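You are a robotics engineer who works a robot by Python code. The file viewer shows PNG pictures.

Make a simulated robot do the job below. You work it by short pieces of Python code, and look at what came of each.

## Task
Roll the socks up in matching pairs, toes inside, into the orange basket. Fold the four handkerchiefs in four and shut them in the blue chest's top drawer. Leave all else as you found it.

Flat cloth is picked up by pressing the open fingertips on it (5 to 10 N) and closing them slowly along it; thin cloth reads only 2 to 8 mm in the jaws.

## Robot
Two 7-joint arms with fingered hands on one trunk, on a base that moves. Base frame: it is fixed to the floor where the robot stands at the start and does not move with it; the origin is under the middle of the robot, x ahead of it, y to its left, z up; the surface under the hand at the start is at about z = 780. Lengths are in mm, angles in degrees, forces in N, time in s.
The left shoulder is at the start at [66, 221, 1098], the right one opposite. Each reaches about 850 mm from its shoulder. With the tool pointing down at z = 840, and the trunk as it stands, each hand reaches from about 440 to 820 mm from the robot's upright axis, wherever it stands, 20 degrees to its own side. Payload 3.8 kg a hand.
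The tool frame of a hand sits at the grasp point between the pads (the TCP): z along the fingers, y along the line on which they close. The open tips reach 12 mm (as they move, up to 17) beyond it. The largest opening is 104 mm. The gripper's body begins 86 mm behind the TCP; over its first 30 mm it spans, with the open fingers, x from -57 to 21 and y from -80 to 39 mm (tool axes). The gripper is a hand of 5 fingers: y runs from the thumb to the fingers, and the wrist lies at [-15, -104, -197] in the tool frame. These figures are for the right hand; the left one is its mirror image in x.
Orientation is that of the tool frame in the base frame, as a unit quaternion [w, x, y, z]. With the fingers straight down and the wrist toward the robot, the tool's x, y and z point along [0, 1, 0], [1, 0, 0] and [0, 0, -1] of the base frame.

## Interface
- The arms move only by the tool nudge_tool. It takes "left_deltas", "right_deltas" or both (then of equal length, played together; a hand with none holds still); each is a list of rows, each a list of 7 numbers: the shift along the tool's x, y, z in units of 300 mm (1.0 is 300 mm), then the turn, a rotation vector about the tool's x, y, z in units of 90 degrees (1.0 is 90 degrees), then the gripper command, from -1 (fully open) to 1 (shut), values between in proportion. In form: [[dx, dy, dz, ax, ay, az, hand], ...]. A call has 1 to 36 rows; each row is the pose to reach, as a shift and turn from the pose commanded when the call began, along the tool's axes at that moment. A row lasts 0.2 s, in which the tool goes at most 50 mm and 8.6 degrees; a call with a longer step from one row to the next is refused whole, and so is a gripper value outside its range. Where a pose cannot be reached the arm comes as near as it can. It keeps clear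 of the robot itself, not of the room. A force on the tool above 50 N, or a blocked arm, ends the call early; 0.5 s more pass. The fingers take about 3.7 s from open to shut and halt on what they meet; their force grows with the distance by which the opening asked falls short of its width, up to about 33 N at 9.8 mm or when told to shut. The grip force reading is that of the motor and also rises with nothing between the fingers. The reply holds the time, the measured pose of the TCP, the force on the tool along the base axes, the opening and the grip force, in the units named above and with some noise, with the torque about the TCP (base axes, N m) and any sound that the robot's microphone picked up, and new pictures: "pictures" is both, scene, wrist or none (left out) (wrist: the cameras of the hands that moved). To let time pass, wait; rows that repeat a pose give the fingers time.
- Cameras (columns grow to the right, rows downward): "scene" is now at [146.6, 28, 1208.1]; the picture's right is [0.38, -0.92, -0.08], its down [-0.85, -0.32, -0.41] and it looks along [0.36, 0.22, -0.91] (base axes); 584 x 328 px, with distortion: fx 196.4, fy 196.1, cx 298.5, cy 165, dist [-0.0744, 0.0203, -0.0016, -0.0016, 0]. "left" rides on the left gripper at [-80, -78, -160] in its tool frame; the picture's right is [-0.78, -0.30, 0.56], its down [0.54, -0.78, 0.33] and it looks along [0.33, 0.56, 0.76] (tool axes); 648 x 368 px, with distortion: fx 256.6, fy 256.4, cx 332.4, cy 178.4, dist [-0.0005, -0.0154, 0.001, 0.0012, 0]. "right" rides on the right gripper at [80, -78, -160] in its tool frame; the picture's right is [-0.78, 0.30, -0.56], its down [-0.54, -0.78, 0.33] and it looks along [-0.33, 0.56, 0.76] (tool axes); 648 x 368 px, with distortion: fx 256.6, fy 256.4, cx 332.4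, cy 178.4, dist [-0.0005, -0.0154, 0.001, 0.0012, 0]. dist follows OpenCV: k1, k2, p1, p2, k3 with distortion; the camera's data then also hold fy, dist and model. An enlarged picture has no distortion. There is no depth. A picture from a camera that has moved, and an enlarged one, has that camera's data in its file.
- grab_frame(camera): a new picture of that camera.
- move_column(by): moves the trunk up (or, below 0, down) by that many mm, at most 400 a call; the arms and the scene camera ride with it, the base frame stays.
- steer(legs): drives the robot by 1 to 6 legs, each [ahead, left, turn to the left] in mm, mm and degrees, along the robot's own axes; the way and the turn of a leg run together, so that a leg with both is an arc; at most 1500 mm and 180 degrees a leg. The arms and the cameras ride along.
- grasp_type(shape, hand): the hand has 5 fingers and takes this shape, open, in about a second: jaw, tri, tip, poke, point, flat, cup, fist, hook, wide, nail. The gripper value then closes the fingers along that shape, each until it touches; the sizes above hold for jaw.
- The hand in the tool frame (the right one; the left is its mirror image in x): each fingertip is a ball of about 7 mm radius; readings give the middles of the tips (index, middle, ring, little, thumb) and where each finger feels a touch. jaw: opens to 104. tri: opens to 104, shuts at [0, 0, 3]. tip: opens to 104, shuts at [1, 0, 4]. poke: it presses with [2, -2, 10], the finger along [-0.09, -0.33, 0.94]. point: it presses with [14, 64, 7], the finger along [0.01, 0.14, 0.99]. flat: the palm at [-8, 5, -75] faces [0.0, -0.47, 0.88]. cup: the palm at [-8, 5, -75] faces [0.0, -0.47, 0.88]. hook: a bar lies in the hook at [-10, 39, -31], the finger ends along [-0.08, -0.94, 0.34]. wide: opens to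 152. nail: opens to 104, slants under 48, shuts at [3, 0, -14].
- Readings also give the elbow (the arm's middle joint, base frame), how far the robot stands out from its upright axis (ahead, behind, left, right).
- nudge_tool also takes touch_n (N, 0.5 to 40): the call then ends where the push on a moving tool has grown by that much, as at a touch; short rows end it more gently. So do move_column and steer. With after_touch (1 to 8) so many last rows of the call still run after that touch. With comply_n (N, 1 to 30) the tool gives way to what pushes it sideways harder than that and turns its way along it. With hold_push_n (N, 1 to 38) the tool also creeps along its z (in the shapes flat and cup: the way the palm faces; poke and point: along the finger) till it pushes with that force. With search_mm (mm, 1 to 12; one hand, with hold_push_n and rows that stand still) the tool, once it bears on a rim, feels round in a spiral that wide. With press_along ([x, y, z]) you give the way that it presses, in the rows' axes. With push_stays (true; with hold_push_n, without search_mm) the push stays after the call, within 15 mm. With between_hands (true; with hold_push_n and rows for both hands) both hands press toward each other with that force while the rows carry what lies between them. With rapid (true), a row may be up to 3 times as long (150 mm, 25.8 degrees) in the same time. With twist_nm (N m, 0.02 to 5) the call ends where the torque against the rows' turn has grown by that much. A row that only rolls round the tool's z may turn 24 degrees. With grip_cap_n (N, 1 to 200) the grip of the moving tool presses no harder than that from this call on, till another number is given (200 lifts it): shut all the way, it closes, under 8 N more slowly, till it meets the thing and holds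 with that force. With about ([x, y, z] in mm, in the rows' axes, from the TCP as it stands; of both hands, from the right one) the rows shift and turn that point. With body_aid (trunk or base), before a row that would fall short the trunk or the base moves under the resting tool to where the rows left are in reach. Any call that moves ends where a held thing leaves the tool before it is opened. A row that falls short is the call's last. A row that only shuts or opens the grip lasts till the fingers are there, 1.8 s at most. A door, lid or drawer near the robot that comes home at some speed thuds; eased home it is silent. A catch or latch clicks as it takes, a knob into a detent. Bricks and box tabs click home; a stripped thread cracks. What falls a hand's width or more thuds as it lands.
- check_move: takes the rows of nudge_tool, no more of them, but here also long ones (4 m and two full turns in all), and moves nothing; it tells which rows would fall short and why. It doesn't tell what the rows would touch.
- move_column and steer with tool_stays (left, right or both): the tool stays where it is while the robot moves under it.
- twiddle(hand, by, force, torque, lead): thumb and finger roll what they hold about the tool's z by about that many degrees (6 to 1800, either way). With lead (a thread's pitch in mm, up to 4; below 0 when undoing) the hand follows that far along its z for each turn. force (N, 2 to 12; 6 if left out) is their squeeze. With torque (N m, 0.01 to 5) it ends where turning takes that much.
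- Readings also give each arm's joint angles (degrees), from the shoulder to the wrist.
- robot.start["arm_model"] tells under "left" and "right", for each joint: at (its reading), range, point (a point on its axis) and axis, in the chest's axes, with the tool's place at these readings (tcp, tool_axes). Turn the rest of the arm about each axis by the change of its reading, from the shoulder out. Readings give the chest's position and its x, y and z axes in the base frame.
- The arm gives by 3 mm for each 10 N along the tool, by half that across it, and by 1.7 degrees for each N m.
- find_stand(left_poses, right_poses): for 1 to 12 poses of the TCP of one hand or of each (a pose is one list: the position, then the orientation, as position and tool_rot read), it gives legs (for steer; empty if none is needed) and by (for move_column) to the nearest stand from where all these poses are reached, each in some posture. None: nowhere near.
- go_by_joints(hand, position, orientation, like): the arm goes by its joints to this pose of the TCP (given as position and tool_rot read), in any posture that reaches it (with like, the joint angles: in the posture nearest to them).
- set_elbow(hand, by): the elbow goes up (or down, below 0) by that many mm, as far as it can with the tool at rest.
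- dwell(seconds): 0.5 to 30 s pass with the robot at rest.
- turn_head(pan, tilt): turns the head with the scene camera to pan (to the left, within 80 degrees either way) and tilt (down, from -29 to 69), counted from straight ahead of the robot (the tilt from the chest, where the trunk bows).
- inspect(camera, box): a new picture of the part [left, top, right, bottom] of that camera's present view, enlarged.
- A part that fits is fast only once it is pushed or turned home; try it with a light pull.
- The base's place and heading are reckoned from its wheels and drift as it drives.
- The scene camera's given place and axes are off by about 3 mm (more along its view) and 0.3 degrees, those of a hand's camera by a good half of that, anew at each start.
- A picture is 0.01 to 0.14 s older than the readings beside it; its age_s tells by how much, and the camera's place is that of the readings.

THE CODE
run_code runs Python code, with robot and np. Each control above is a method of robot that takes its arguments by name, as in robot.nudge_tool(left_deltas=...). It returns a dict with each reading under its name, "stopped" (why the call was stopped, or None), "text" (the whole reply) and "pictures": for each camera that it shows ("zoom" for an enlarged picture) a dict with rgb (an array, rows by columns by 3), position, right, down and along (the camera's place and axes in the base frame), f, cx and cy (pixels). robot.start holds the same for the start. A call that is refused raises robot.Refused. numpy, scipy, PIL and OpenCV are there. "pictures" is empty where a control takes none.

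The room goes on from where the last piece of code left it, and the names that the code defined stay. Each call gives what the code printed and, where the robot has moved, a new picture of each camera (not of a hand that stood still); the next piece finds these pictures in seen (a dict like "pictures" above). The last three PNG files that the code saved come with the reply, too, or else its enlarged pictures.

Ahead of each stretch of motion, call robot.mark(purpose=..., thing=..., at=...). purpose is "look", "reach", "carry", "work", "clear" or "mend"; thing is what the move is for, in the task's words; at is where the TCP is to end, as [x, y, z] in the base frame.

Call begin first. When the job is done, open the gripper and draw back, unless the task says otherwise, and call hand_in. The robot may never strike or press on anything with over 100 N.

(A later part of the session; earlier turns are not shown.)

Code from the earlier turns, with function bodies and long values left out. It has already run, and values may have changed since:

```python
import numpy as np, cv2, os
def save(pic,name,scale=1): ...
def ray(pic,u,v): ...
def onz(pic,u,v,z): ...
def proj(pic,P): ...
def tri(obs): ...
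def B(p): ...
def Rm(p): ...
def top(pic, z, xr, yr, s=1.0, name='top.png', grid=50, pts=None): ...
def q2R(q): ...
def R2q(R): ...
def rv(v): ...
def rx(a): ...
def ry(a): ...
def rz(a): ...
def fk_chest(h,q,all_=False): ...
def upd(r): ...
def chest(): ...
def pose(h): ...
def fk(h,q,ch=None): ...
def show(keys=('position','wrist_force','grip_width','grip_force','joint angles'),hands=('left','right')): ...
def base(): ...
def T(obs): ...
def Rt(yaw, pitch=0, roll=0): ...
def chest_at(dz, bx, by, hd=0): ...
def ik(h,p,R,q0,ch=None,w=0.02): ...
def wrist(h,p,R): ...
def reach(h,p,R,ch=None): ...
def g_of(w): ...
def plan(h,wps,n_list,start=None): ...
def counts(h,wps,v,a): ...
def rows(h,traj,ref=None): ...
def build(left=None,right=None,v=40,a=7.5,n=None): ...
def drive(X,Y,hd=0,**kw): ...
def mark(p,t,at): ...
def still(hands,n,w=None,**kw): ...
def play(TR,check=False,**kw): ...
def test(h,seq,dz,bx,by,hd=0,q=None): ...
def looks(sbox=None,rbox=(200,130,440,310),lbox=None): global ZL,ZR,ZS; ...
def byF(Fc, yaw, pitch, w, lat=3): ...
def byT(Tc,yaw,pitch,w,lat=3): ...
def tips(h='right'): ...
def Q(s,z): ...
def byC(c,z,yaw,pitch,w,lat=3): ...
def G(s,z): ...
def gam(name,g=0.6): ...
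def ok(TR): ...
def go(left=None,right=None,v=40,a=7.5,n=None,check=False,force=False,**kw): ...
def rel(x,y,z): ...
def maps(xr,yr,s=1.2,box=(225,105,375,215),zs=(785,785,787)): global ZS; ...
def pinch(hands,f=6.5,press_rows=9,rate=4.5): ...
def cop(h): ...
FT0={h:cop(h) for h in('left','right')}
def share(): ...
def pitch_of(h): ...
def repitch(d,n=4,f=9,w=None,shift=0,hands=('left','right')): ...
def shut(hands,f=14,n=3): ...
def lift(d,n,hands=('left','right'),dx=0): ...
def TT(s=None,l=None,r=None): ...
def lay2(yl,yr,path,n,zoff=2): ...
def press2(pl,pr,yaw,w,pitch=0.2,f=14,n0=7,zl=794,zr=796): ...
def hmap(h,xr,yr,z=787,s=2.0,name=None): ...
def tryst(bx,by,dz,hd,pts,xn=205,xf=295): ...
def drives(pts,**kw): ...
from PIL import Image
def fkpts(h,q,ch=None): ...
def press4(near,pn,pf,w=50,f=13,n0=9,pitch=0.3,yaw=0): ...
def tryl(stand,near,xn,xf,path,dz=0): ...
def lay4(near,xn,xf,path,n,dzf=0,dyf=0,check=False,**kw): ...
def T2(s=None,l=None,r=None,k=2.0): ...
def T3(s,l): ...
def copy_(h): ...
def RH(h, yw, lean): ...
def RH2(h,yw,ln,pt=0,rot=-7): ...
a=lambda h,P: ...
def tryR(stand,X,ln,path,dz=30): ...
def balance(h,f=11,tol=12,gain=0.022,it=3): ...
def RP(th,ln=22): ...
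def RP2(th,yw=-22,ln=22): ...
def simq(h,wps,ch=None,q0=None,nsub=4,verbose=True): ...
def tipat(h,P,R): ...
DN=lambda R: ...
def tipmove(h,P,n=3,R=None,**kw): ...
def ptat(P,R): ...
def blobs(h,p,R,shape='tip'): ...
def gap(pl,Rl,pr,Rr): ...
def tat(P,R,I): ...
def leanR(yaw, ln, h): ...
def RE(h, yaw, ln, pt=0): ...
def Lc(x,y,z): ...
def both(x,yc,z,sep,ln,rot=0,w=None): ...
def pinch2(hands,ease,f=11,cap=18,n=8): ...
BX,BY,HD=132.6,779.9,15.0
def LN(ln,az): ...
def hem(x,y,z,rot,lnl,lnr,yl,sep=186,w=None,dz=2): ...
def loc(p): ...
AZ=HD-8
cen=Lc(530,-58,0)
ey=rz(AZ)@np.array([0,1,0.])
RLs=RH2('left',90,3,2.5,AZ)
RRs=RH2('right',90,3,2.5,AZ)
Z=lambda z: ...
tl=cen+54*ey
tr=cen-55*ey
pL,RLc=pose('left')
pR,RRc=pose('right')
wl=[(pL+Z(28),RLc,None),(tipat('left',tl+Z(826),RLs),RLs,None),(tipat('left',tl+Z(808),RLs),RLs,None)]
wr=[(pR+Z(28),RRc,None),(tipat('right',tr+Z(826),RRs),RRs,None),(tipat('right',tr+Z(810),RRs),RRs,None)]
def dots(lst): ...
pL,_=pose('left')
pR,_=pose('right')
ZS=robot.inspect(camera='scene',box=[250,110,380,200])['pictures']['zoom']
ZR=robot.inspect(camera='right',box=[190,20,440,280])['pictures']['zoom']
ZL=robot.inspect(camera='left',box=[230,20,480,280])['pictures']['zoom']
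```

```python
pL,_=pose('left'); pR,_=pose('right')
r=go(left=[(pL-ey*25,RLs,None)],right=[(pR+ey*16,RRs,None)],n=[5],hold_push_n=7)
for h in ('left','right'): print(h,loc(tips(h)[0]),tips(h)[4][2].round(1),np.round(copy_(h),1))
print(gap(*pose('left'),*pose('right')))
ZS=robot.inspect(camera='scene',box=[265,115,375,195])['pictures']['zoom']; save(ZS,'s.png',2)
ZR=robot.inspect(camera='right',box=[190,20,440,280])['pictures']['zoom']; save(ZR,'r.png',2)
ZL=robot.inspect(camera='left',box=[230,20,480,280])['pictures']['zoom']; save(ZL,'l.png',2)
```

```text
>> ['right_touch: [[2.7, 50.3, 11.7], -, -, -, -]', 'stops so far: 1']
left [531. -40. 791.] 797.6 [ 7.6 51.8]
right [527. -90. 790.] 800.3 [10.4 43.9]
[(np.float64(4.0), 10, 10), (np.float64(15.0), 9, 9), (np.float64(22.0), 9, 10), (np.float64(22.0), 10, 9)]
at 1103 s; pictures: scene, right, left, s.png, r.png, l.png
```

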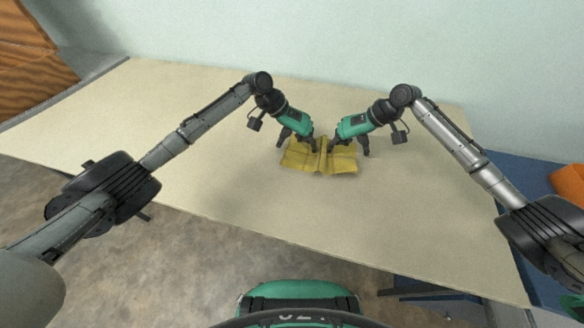

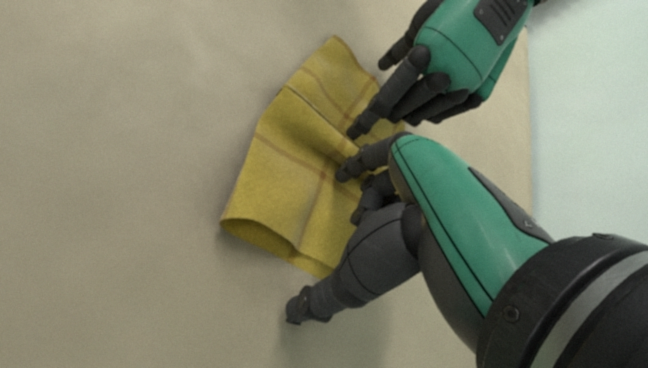

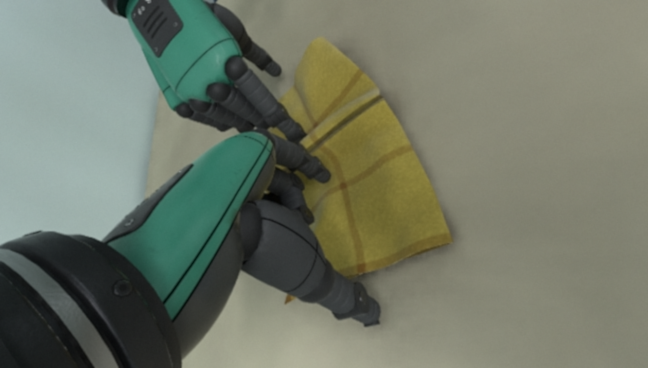

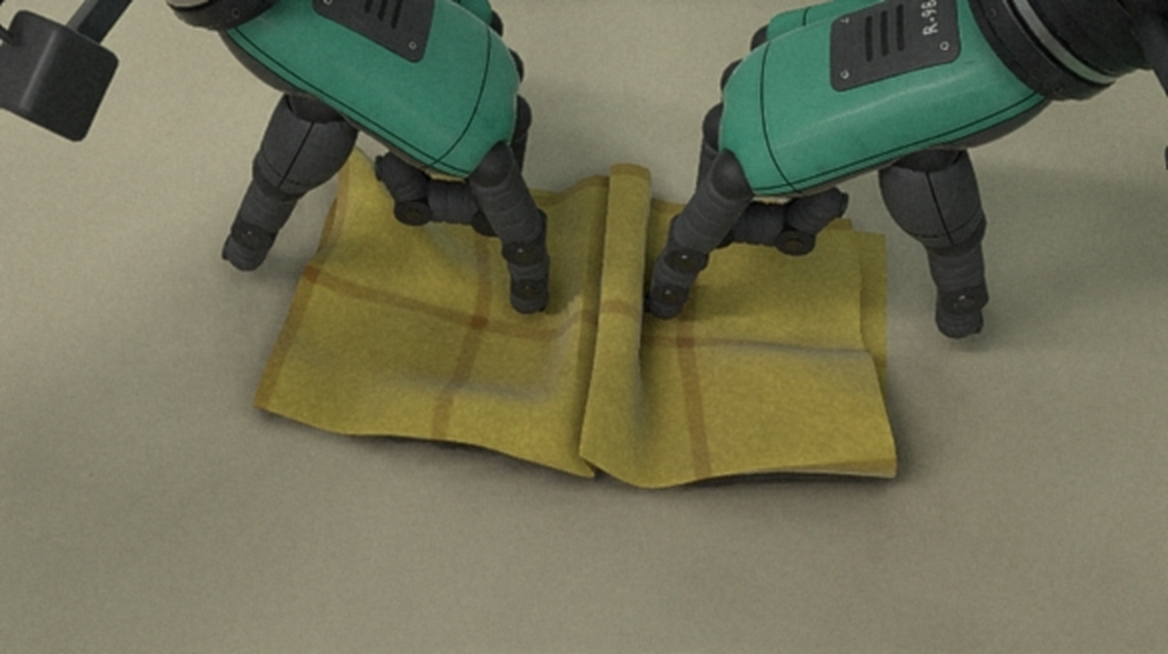

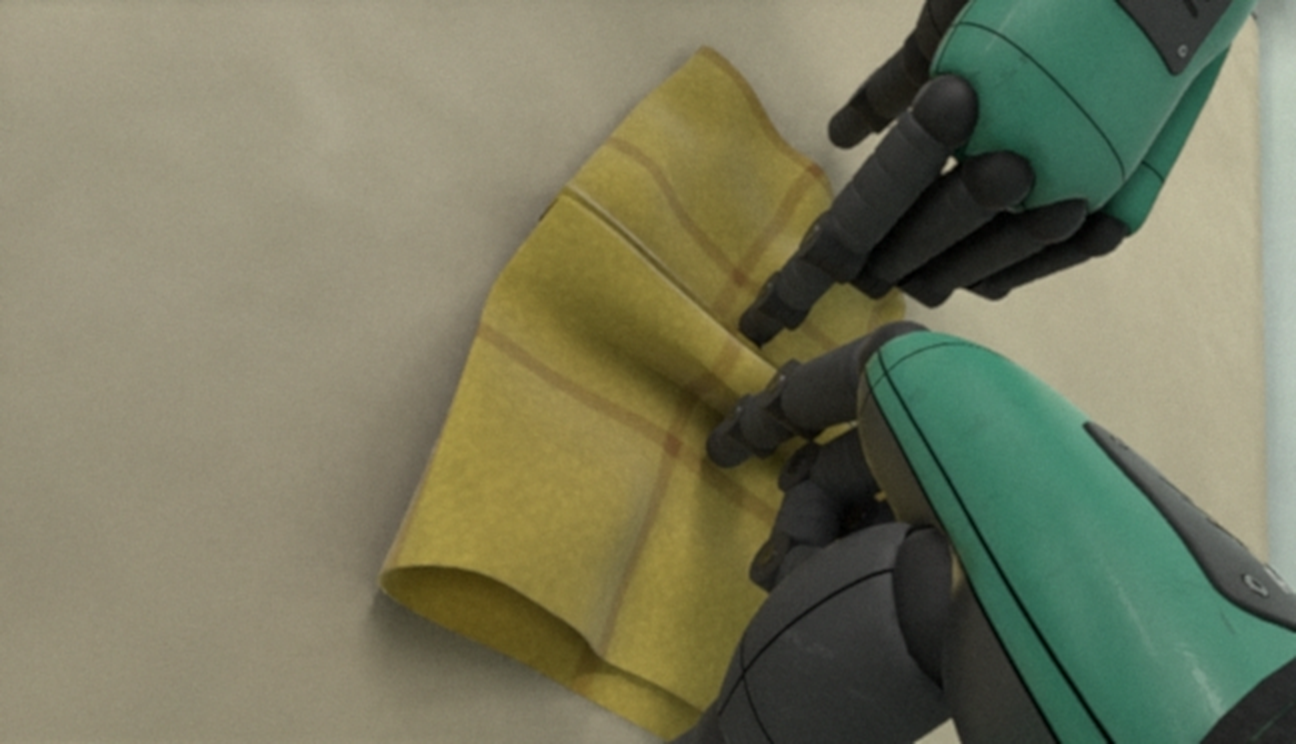

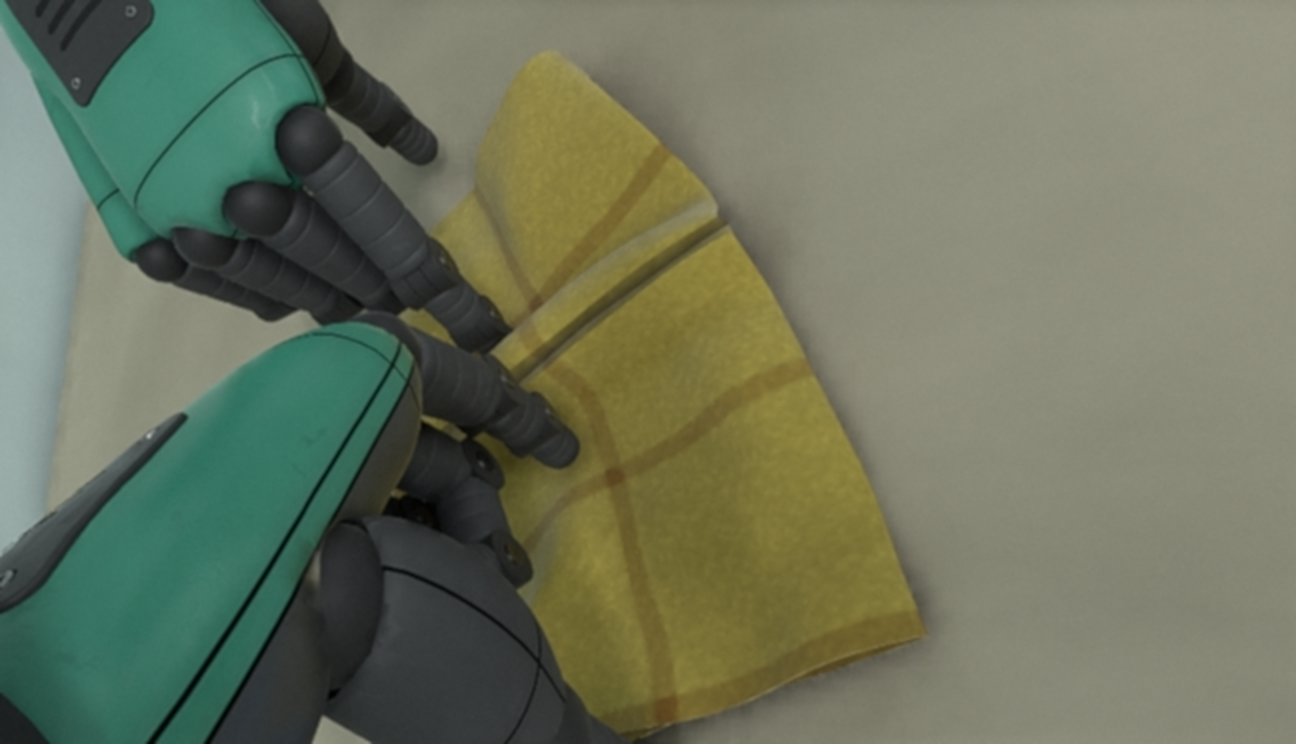

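```python
mark('mend','yellow handkerchief: one ridge on the centre line',tipat('left',cen+28*ey+Z(792),RLs))
pL,_=pose('left'); pR,_=pose('right')
r=go(left=[(pL+ey*47,RLs,None)],right=[(pR-ey*38,RRs,None)],n=[6],hold_push_n=5)
for h in ('left','right'): print(h,loc(tips(h)[0]),tips(h)[4][2].round(1),np.round(copy_(h),1))
ZS=robot.inspect(camera='scene',box=[250,110,380,200])['pictures']['zoom']; save(ZS,'s.png',2)
ZR=robot.inspect(camera='right',box=[190,20,440,280])['pictures']['zoom']; save(ZR,'r.png',2)
ZL=robot.inspect(camera='left',box=[230,20,480,280])['pictures']['zoom']; save(ZL,'l.png',2)
```

```text
>> ['stops so far: 1']
left [538.   2. 790.] 798.1 [ 3.2 48.8]
right [ 520. -120.  790.] 799.5 [ 3.6 65.9]
at 1107 s; pictures: scene, right, left, s.png, r.png, l.png
```

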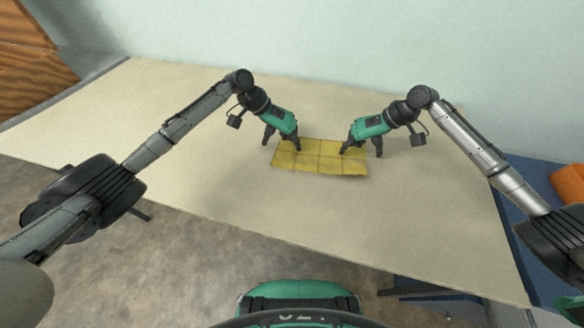

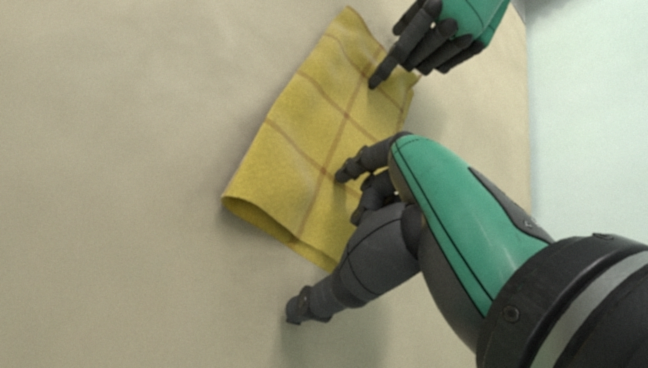

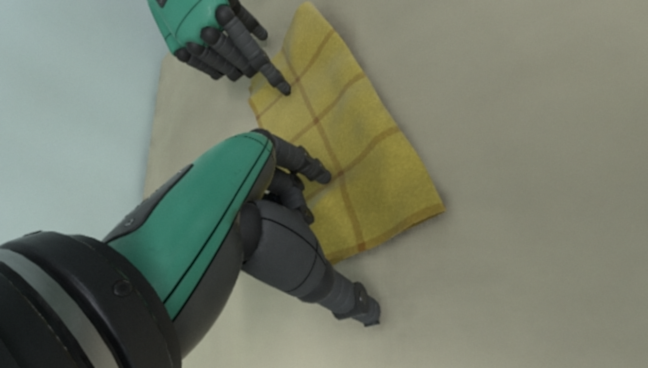

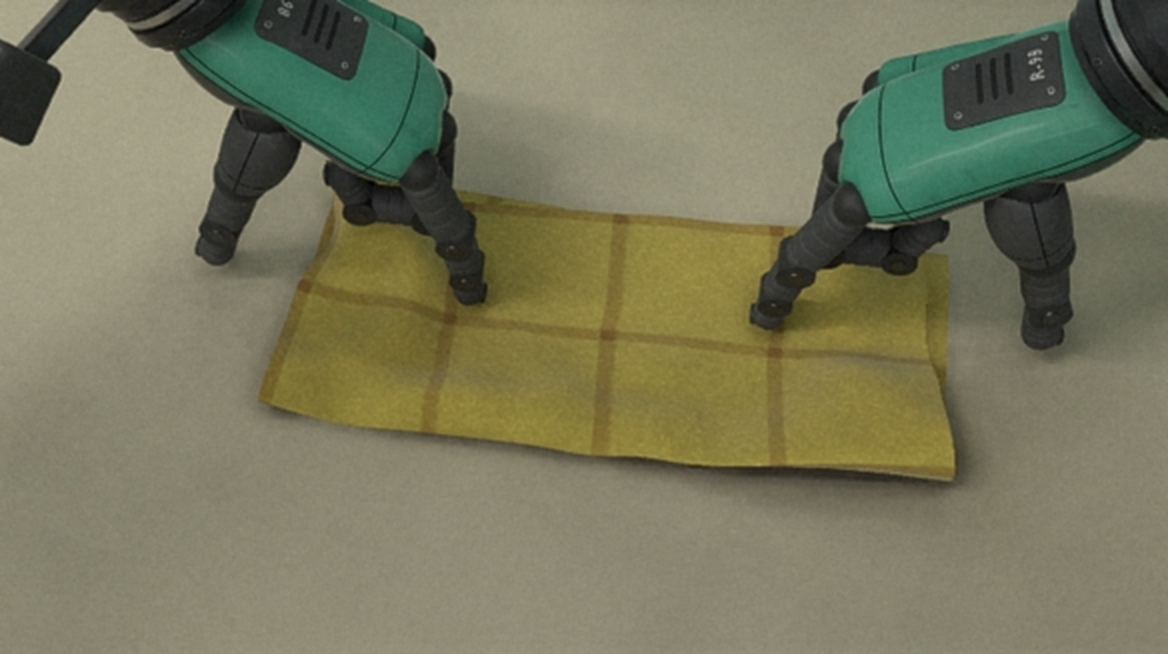

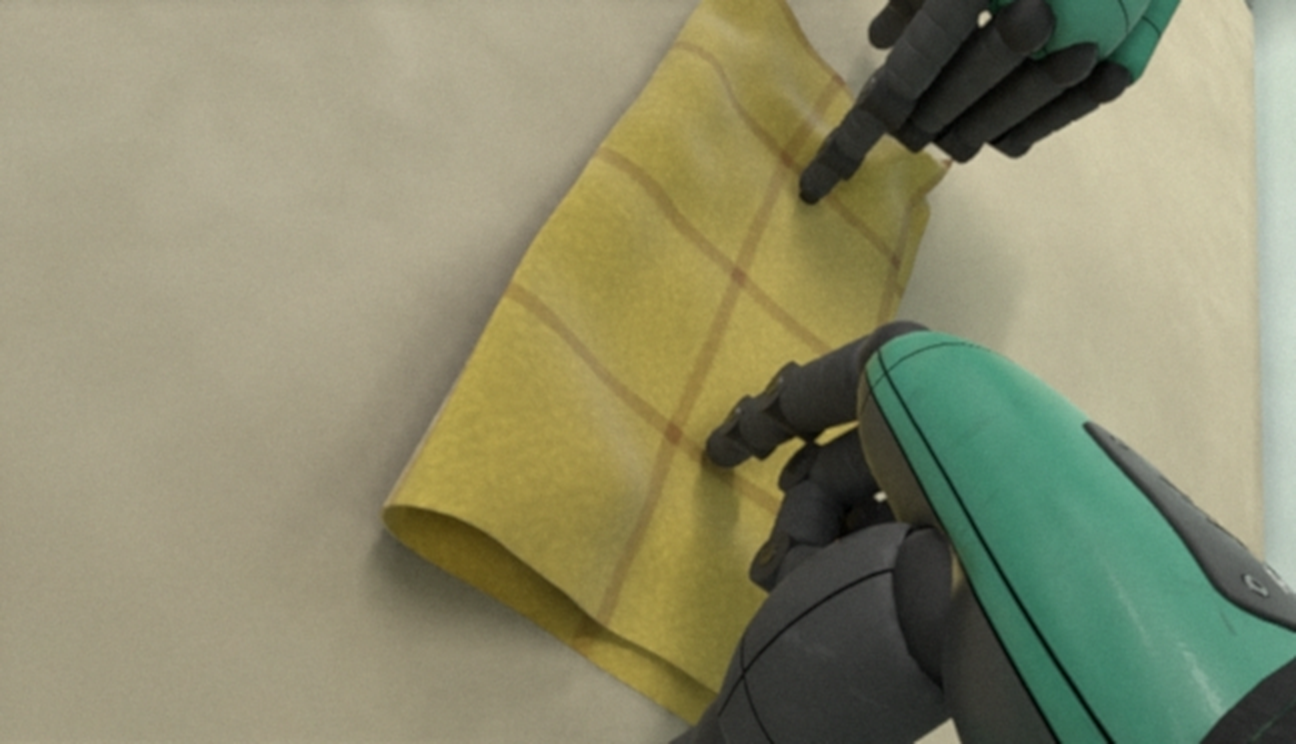

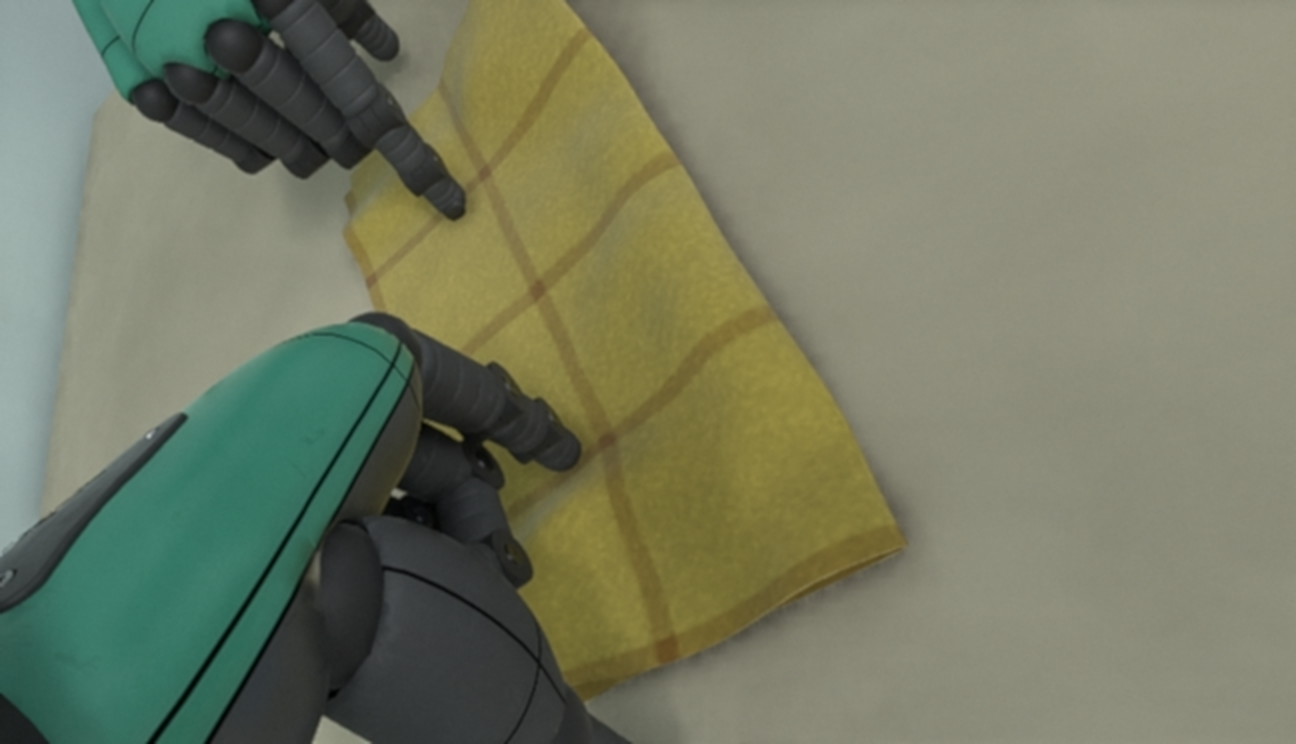

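```python
cen=Lc(528,-53.5,0)
tl=cen+27*ey; tr=cen-25*ey
pL,RLc=pose('left'); pR,RRc=pose('right')
wl=[(pL+Z(16)+ey*4,RLs,None),(tipat('left',tl+Z(806),RLs),RLs,None)]
wr=[(pR+Z(16)-ey*4,RRs,None),(tipat('right',tr+Z(807),RRs),RRs,None)]
r=go(left=wl,right=wr,n=[2,3])
for h in ('left','right'): FT0[h]=cop(h); print(h,loc(tips(h)[0]))
ZR=robot.inspect(camera='right',box=[240,90,420,230])['pictures']['zoom']
ZL=robot.inspect(camera='left',box=[250,90,430,230])['pictures']['zoom']
dots((('left',ZL,786,'l.png'),('right',ZR,787,'r.png')))
ZS=robot.inspect(camera='scene',box=[285,130,355,185])['pictures']['zoom']; save(ZS,'s.png',2)
```

```text
>> ['stops so far: 1']
left [533. -26. 805.]
right [526. -80. 806.]
at 1111 s; pictures: scene, right, left, l.png, r.png, s.png
```

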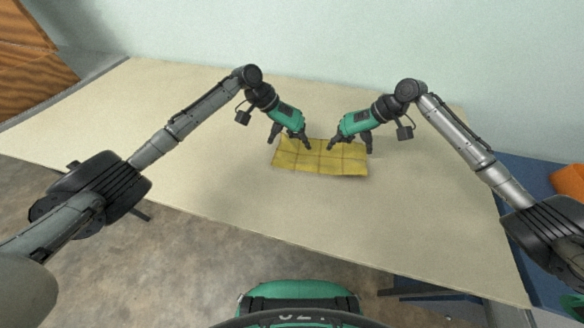

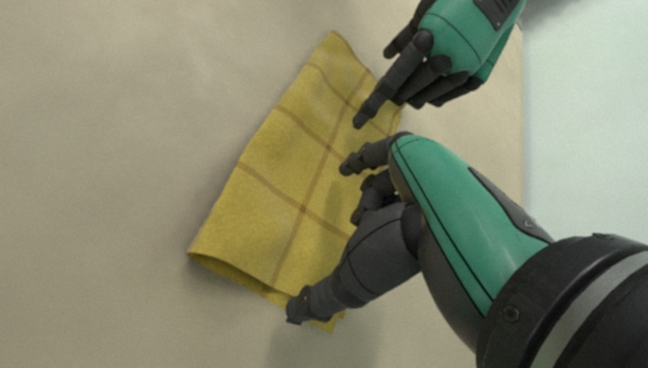

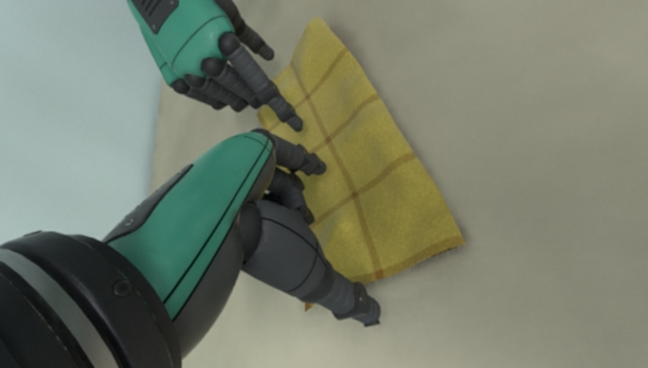

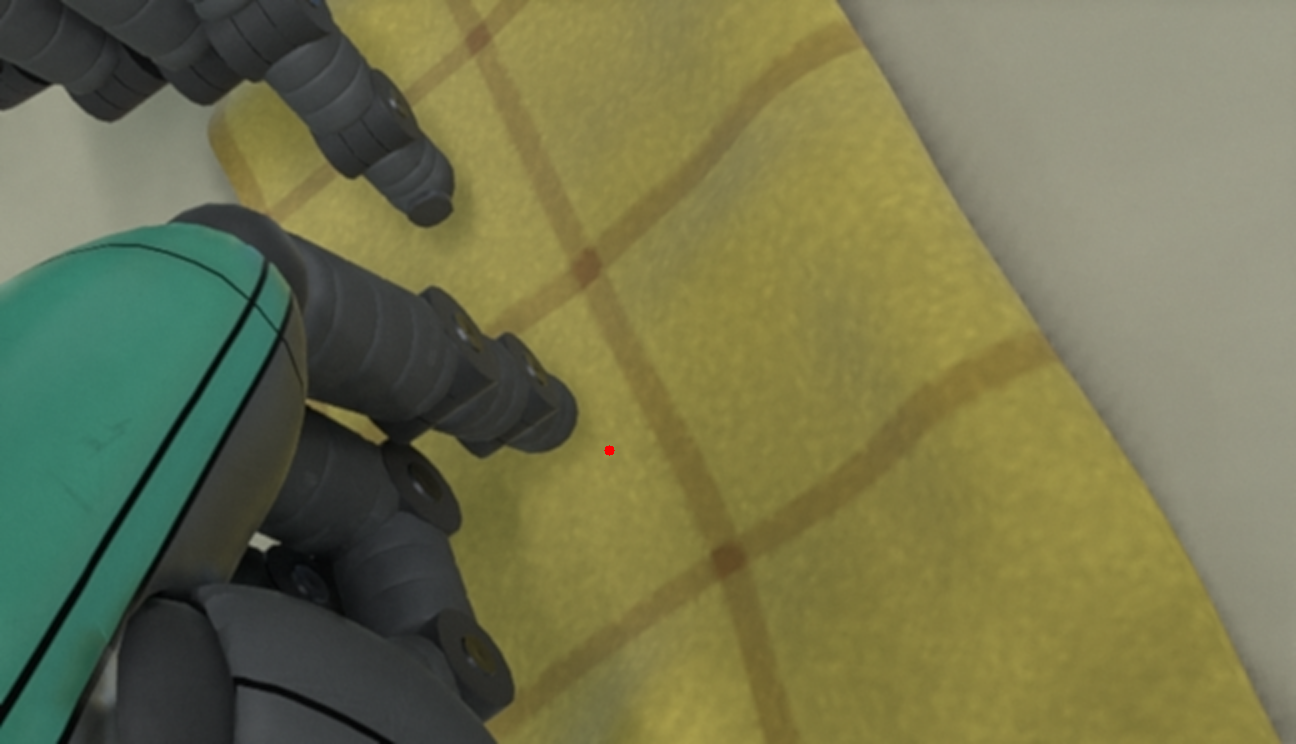

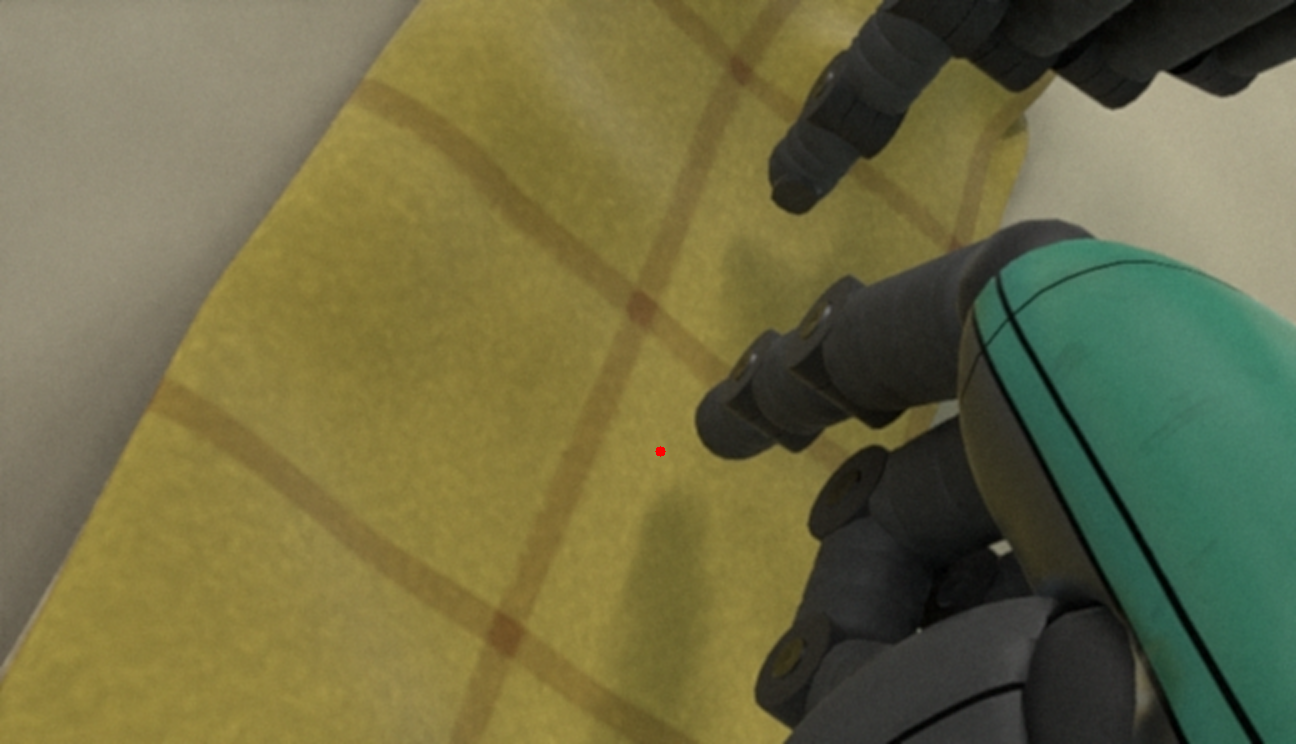

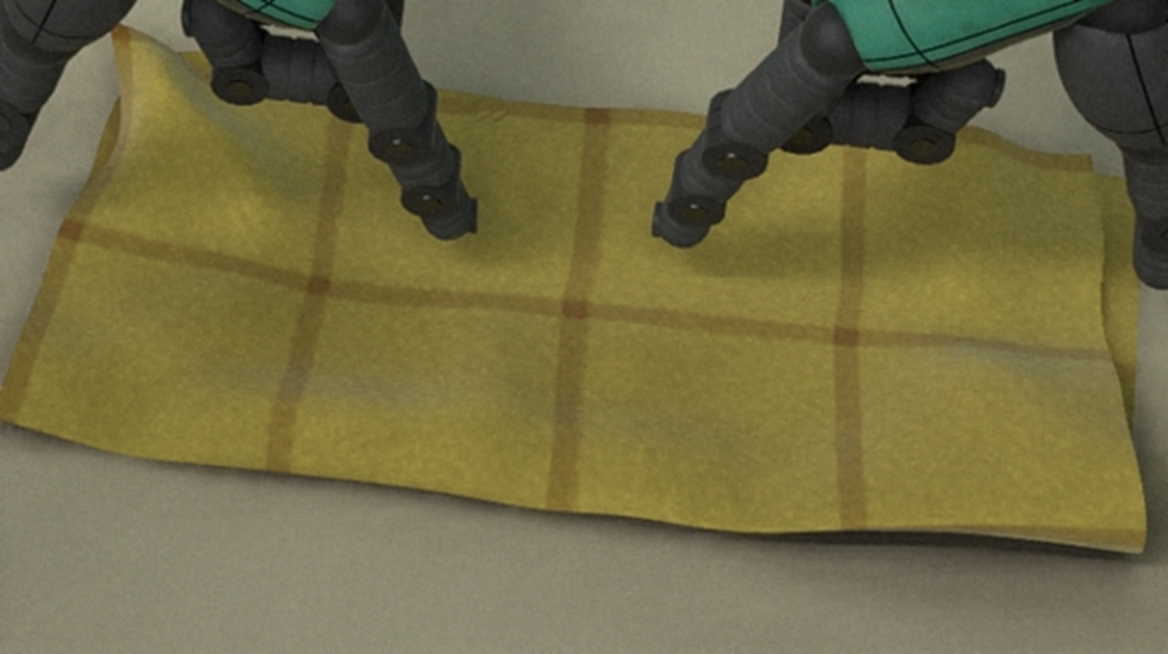

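```python
pL,_=pose('left'); pR,_=pose('right')
r=go(left=[(pL+Z(790.5-tips('left')[0][2]),RLs,None)],right=[(pR+Z(791-tips('right')[0][2]),RRs,None)],n=[3])
r=still(['left','right'],3,hold_push_n=7)
for h in ('left','right'): print(h,loc(tips(h)[0]),tips(h)[4][2].round(1),np.round(copy_(h),1))
pL,_=pose('left'); pR,_=pose('right')
r=go(left=[(pL-ey*21,RLs,None)],right=[(pR+ey*24,RRs,None)],n=[5],hold_push_n=7)
for h in ('left','right'): print(h,loc(tips(h)[0]),tips(h)[4][2].round(1),np.round(copy_(h),1))
ZS=robot.inspect(camera='scene',box=[265,115,375,195])['pictures']['zoom']; save(ZS,'s.png',2)
ZR=robot.inspect(camera='right',box=[190,20,440,280])['pictures']['zoom']; save(ZR,'r.png',2)
ZL=robot.inspect(camera='left',box=[230,20,480,280])['pictures']['zoom']; save(ZL,'l.png',2)
```

```text
>> ['stops so far: 1']
  >> ['stops so far: 1']
left [534. -26. 791.] 794.7 [ 5.5 62.6]
right [526. -78. 790.] 795.3 [ 4.5 39.9]
  >> ['right_touch: [[4.6, 51.3, 11.5], -, -, -, -]', 'stops so far: 1']
left [530. -48. 790.] 794.9 [ 5.2 69.6]
right [525. -69. 790.] 798.0 [ 9.8 32.9]
at 1118 s; pictures: scene, right, left, s.png, r.png, l.png
```

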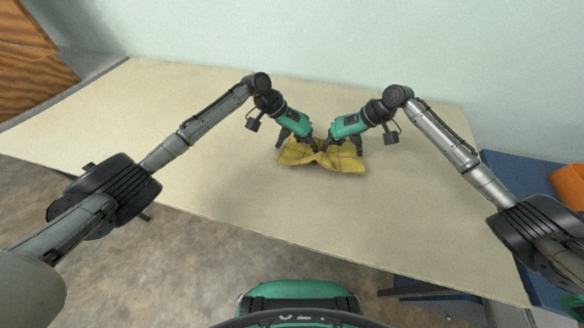

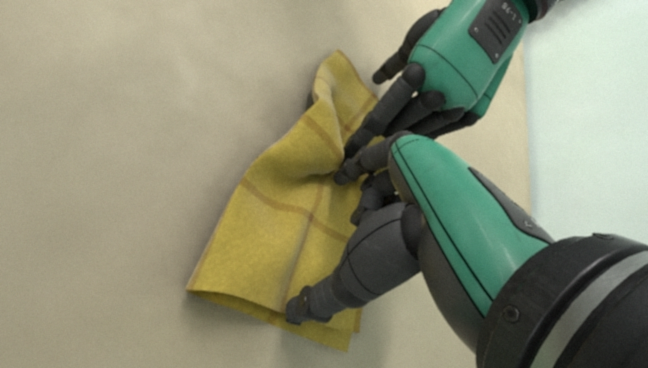

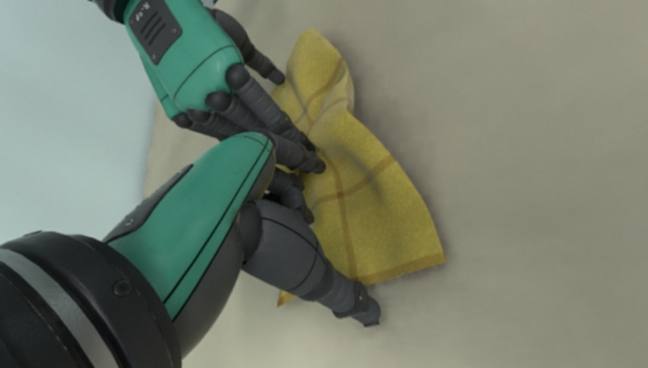

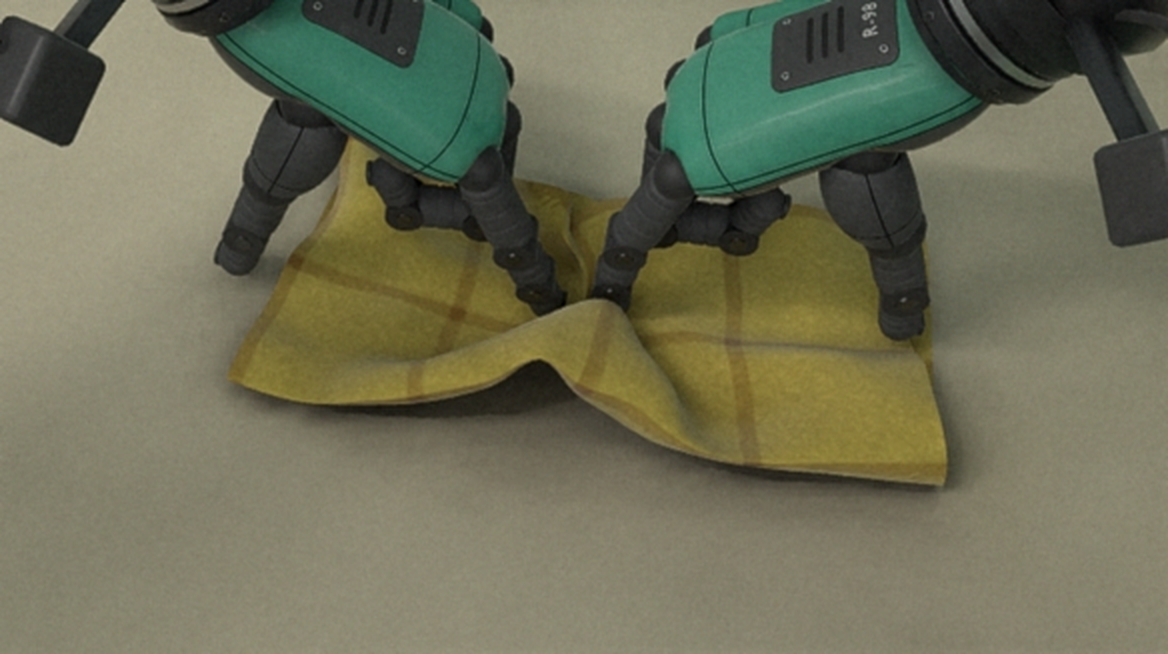

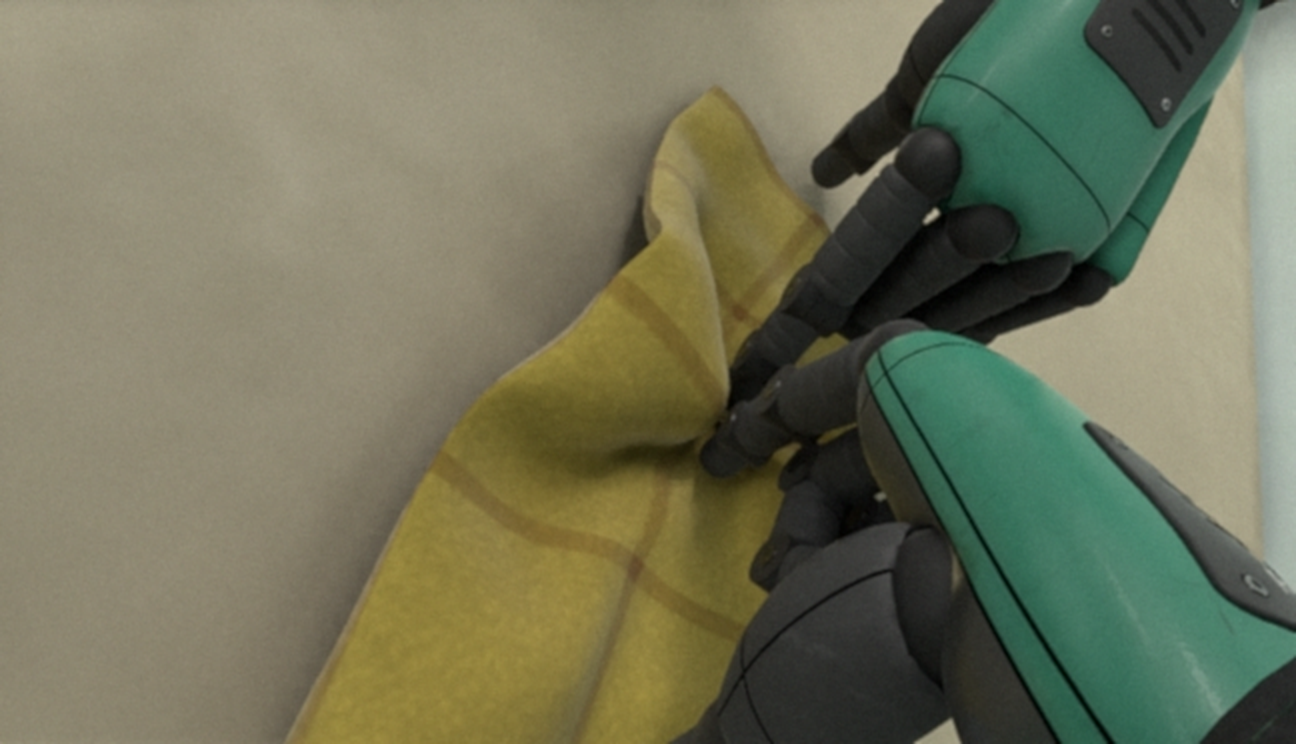

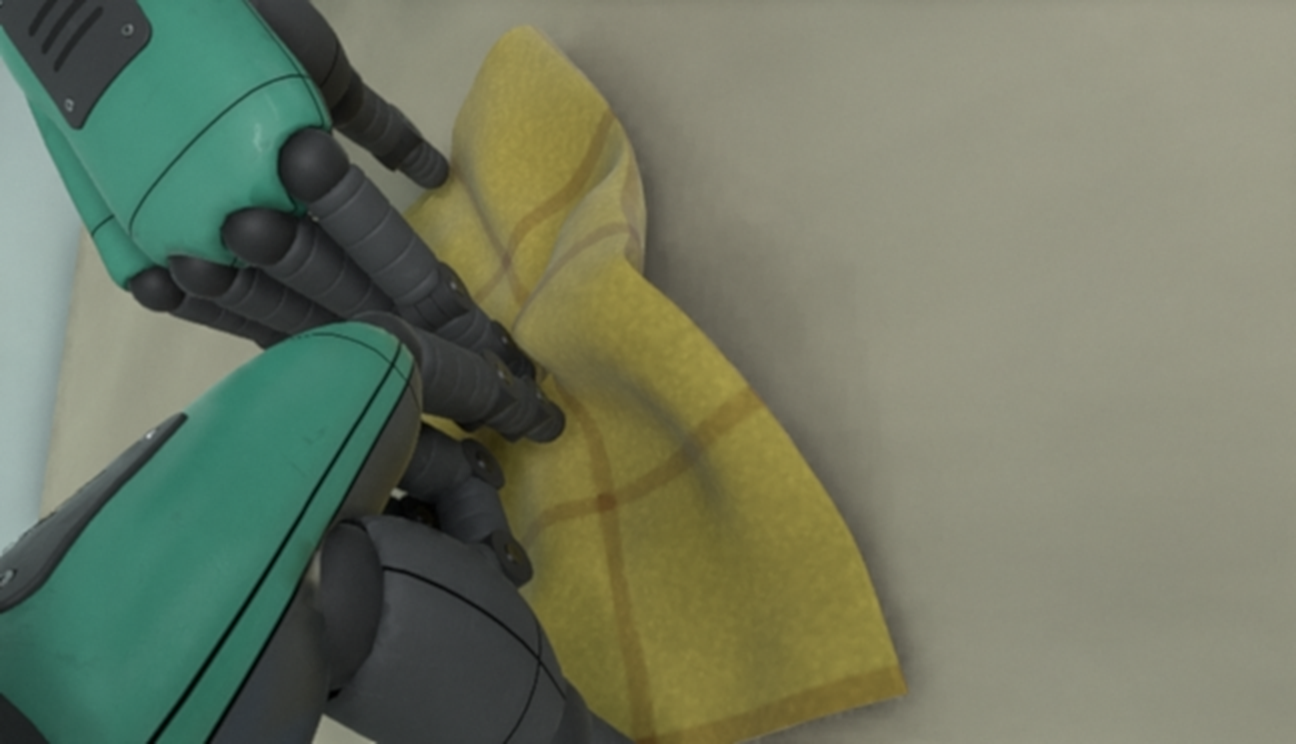

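```python
pL,_=pose('left'); pR,_=pose('right')
cen=Lc(528,-57,0)
wl=[(pL+Z(14)+ey*2,RLs,None),(tipat('left',cen+42*ey+Z(815),RLs),RLs,None)]
wr=[(pR+Z(14)-ey*12,RRs,None),(tipat('right',cen-42*ey+Z(816),RRs),RRs,None)]
r=go(left=wl,right=wr,n=[3,3])
for h in ('left','right'): FT0[h]=cop(h); print(h,loc(tips(h)[0]))
ZR=robot.inspect(camera='right',box=[190,20,440,280])['pictures']['zoom']
ZL=robot.inspect(camera='left',box=[230,20,480,280])['pictures']['zoom']
dots((('left',ZL,786,'l.png'),('right',ZR,787,'r.png')))
ZS=robot.inspect(camera='scene',box=[265,115,375,195])['pictures']['zoom']; save(ZS,'s.png',2)
```

```text
>> ['stops so far: 1']
left [534. -17. 814.]
right [522. -98. 813.]
at 1123 s; pictures: scene, right, left, l.png, r.png, s.png
```

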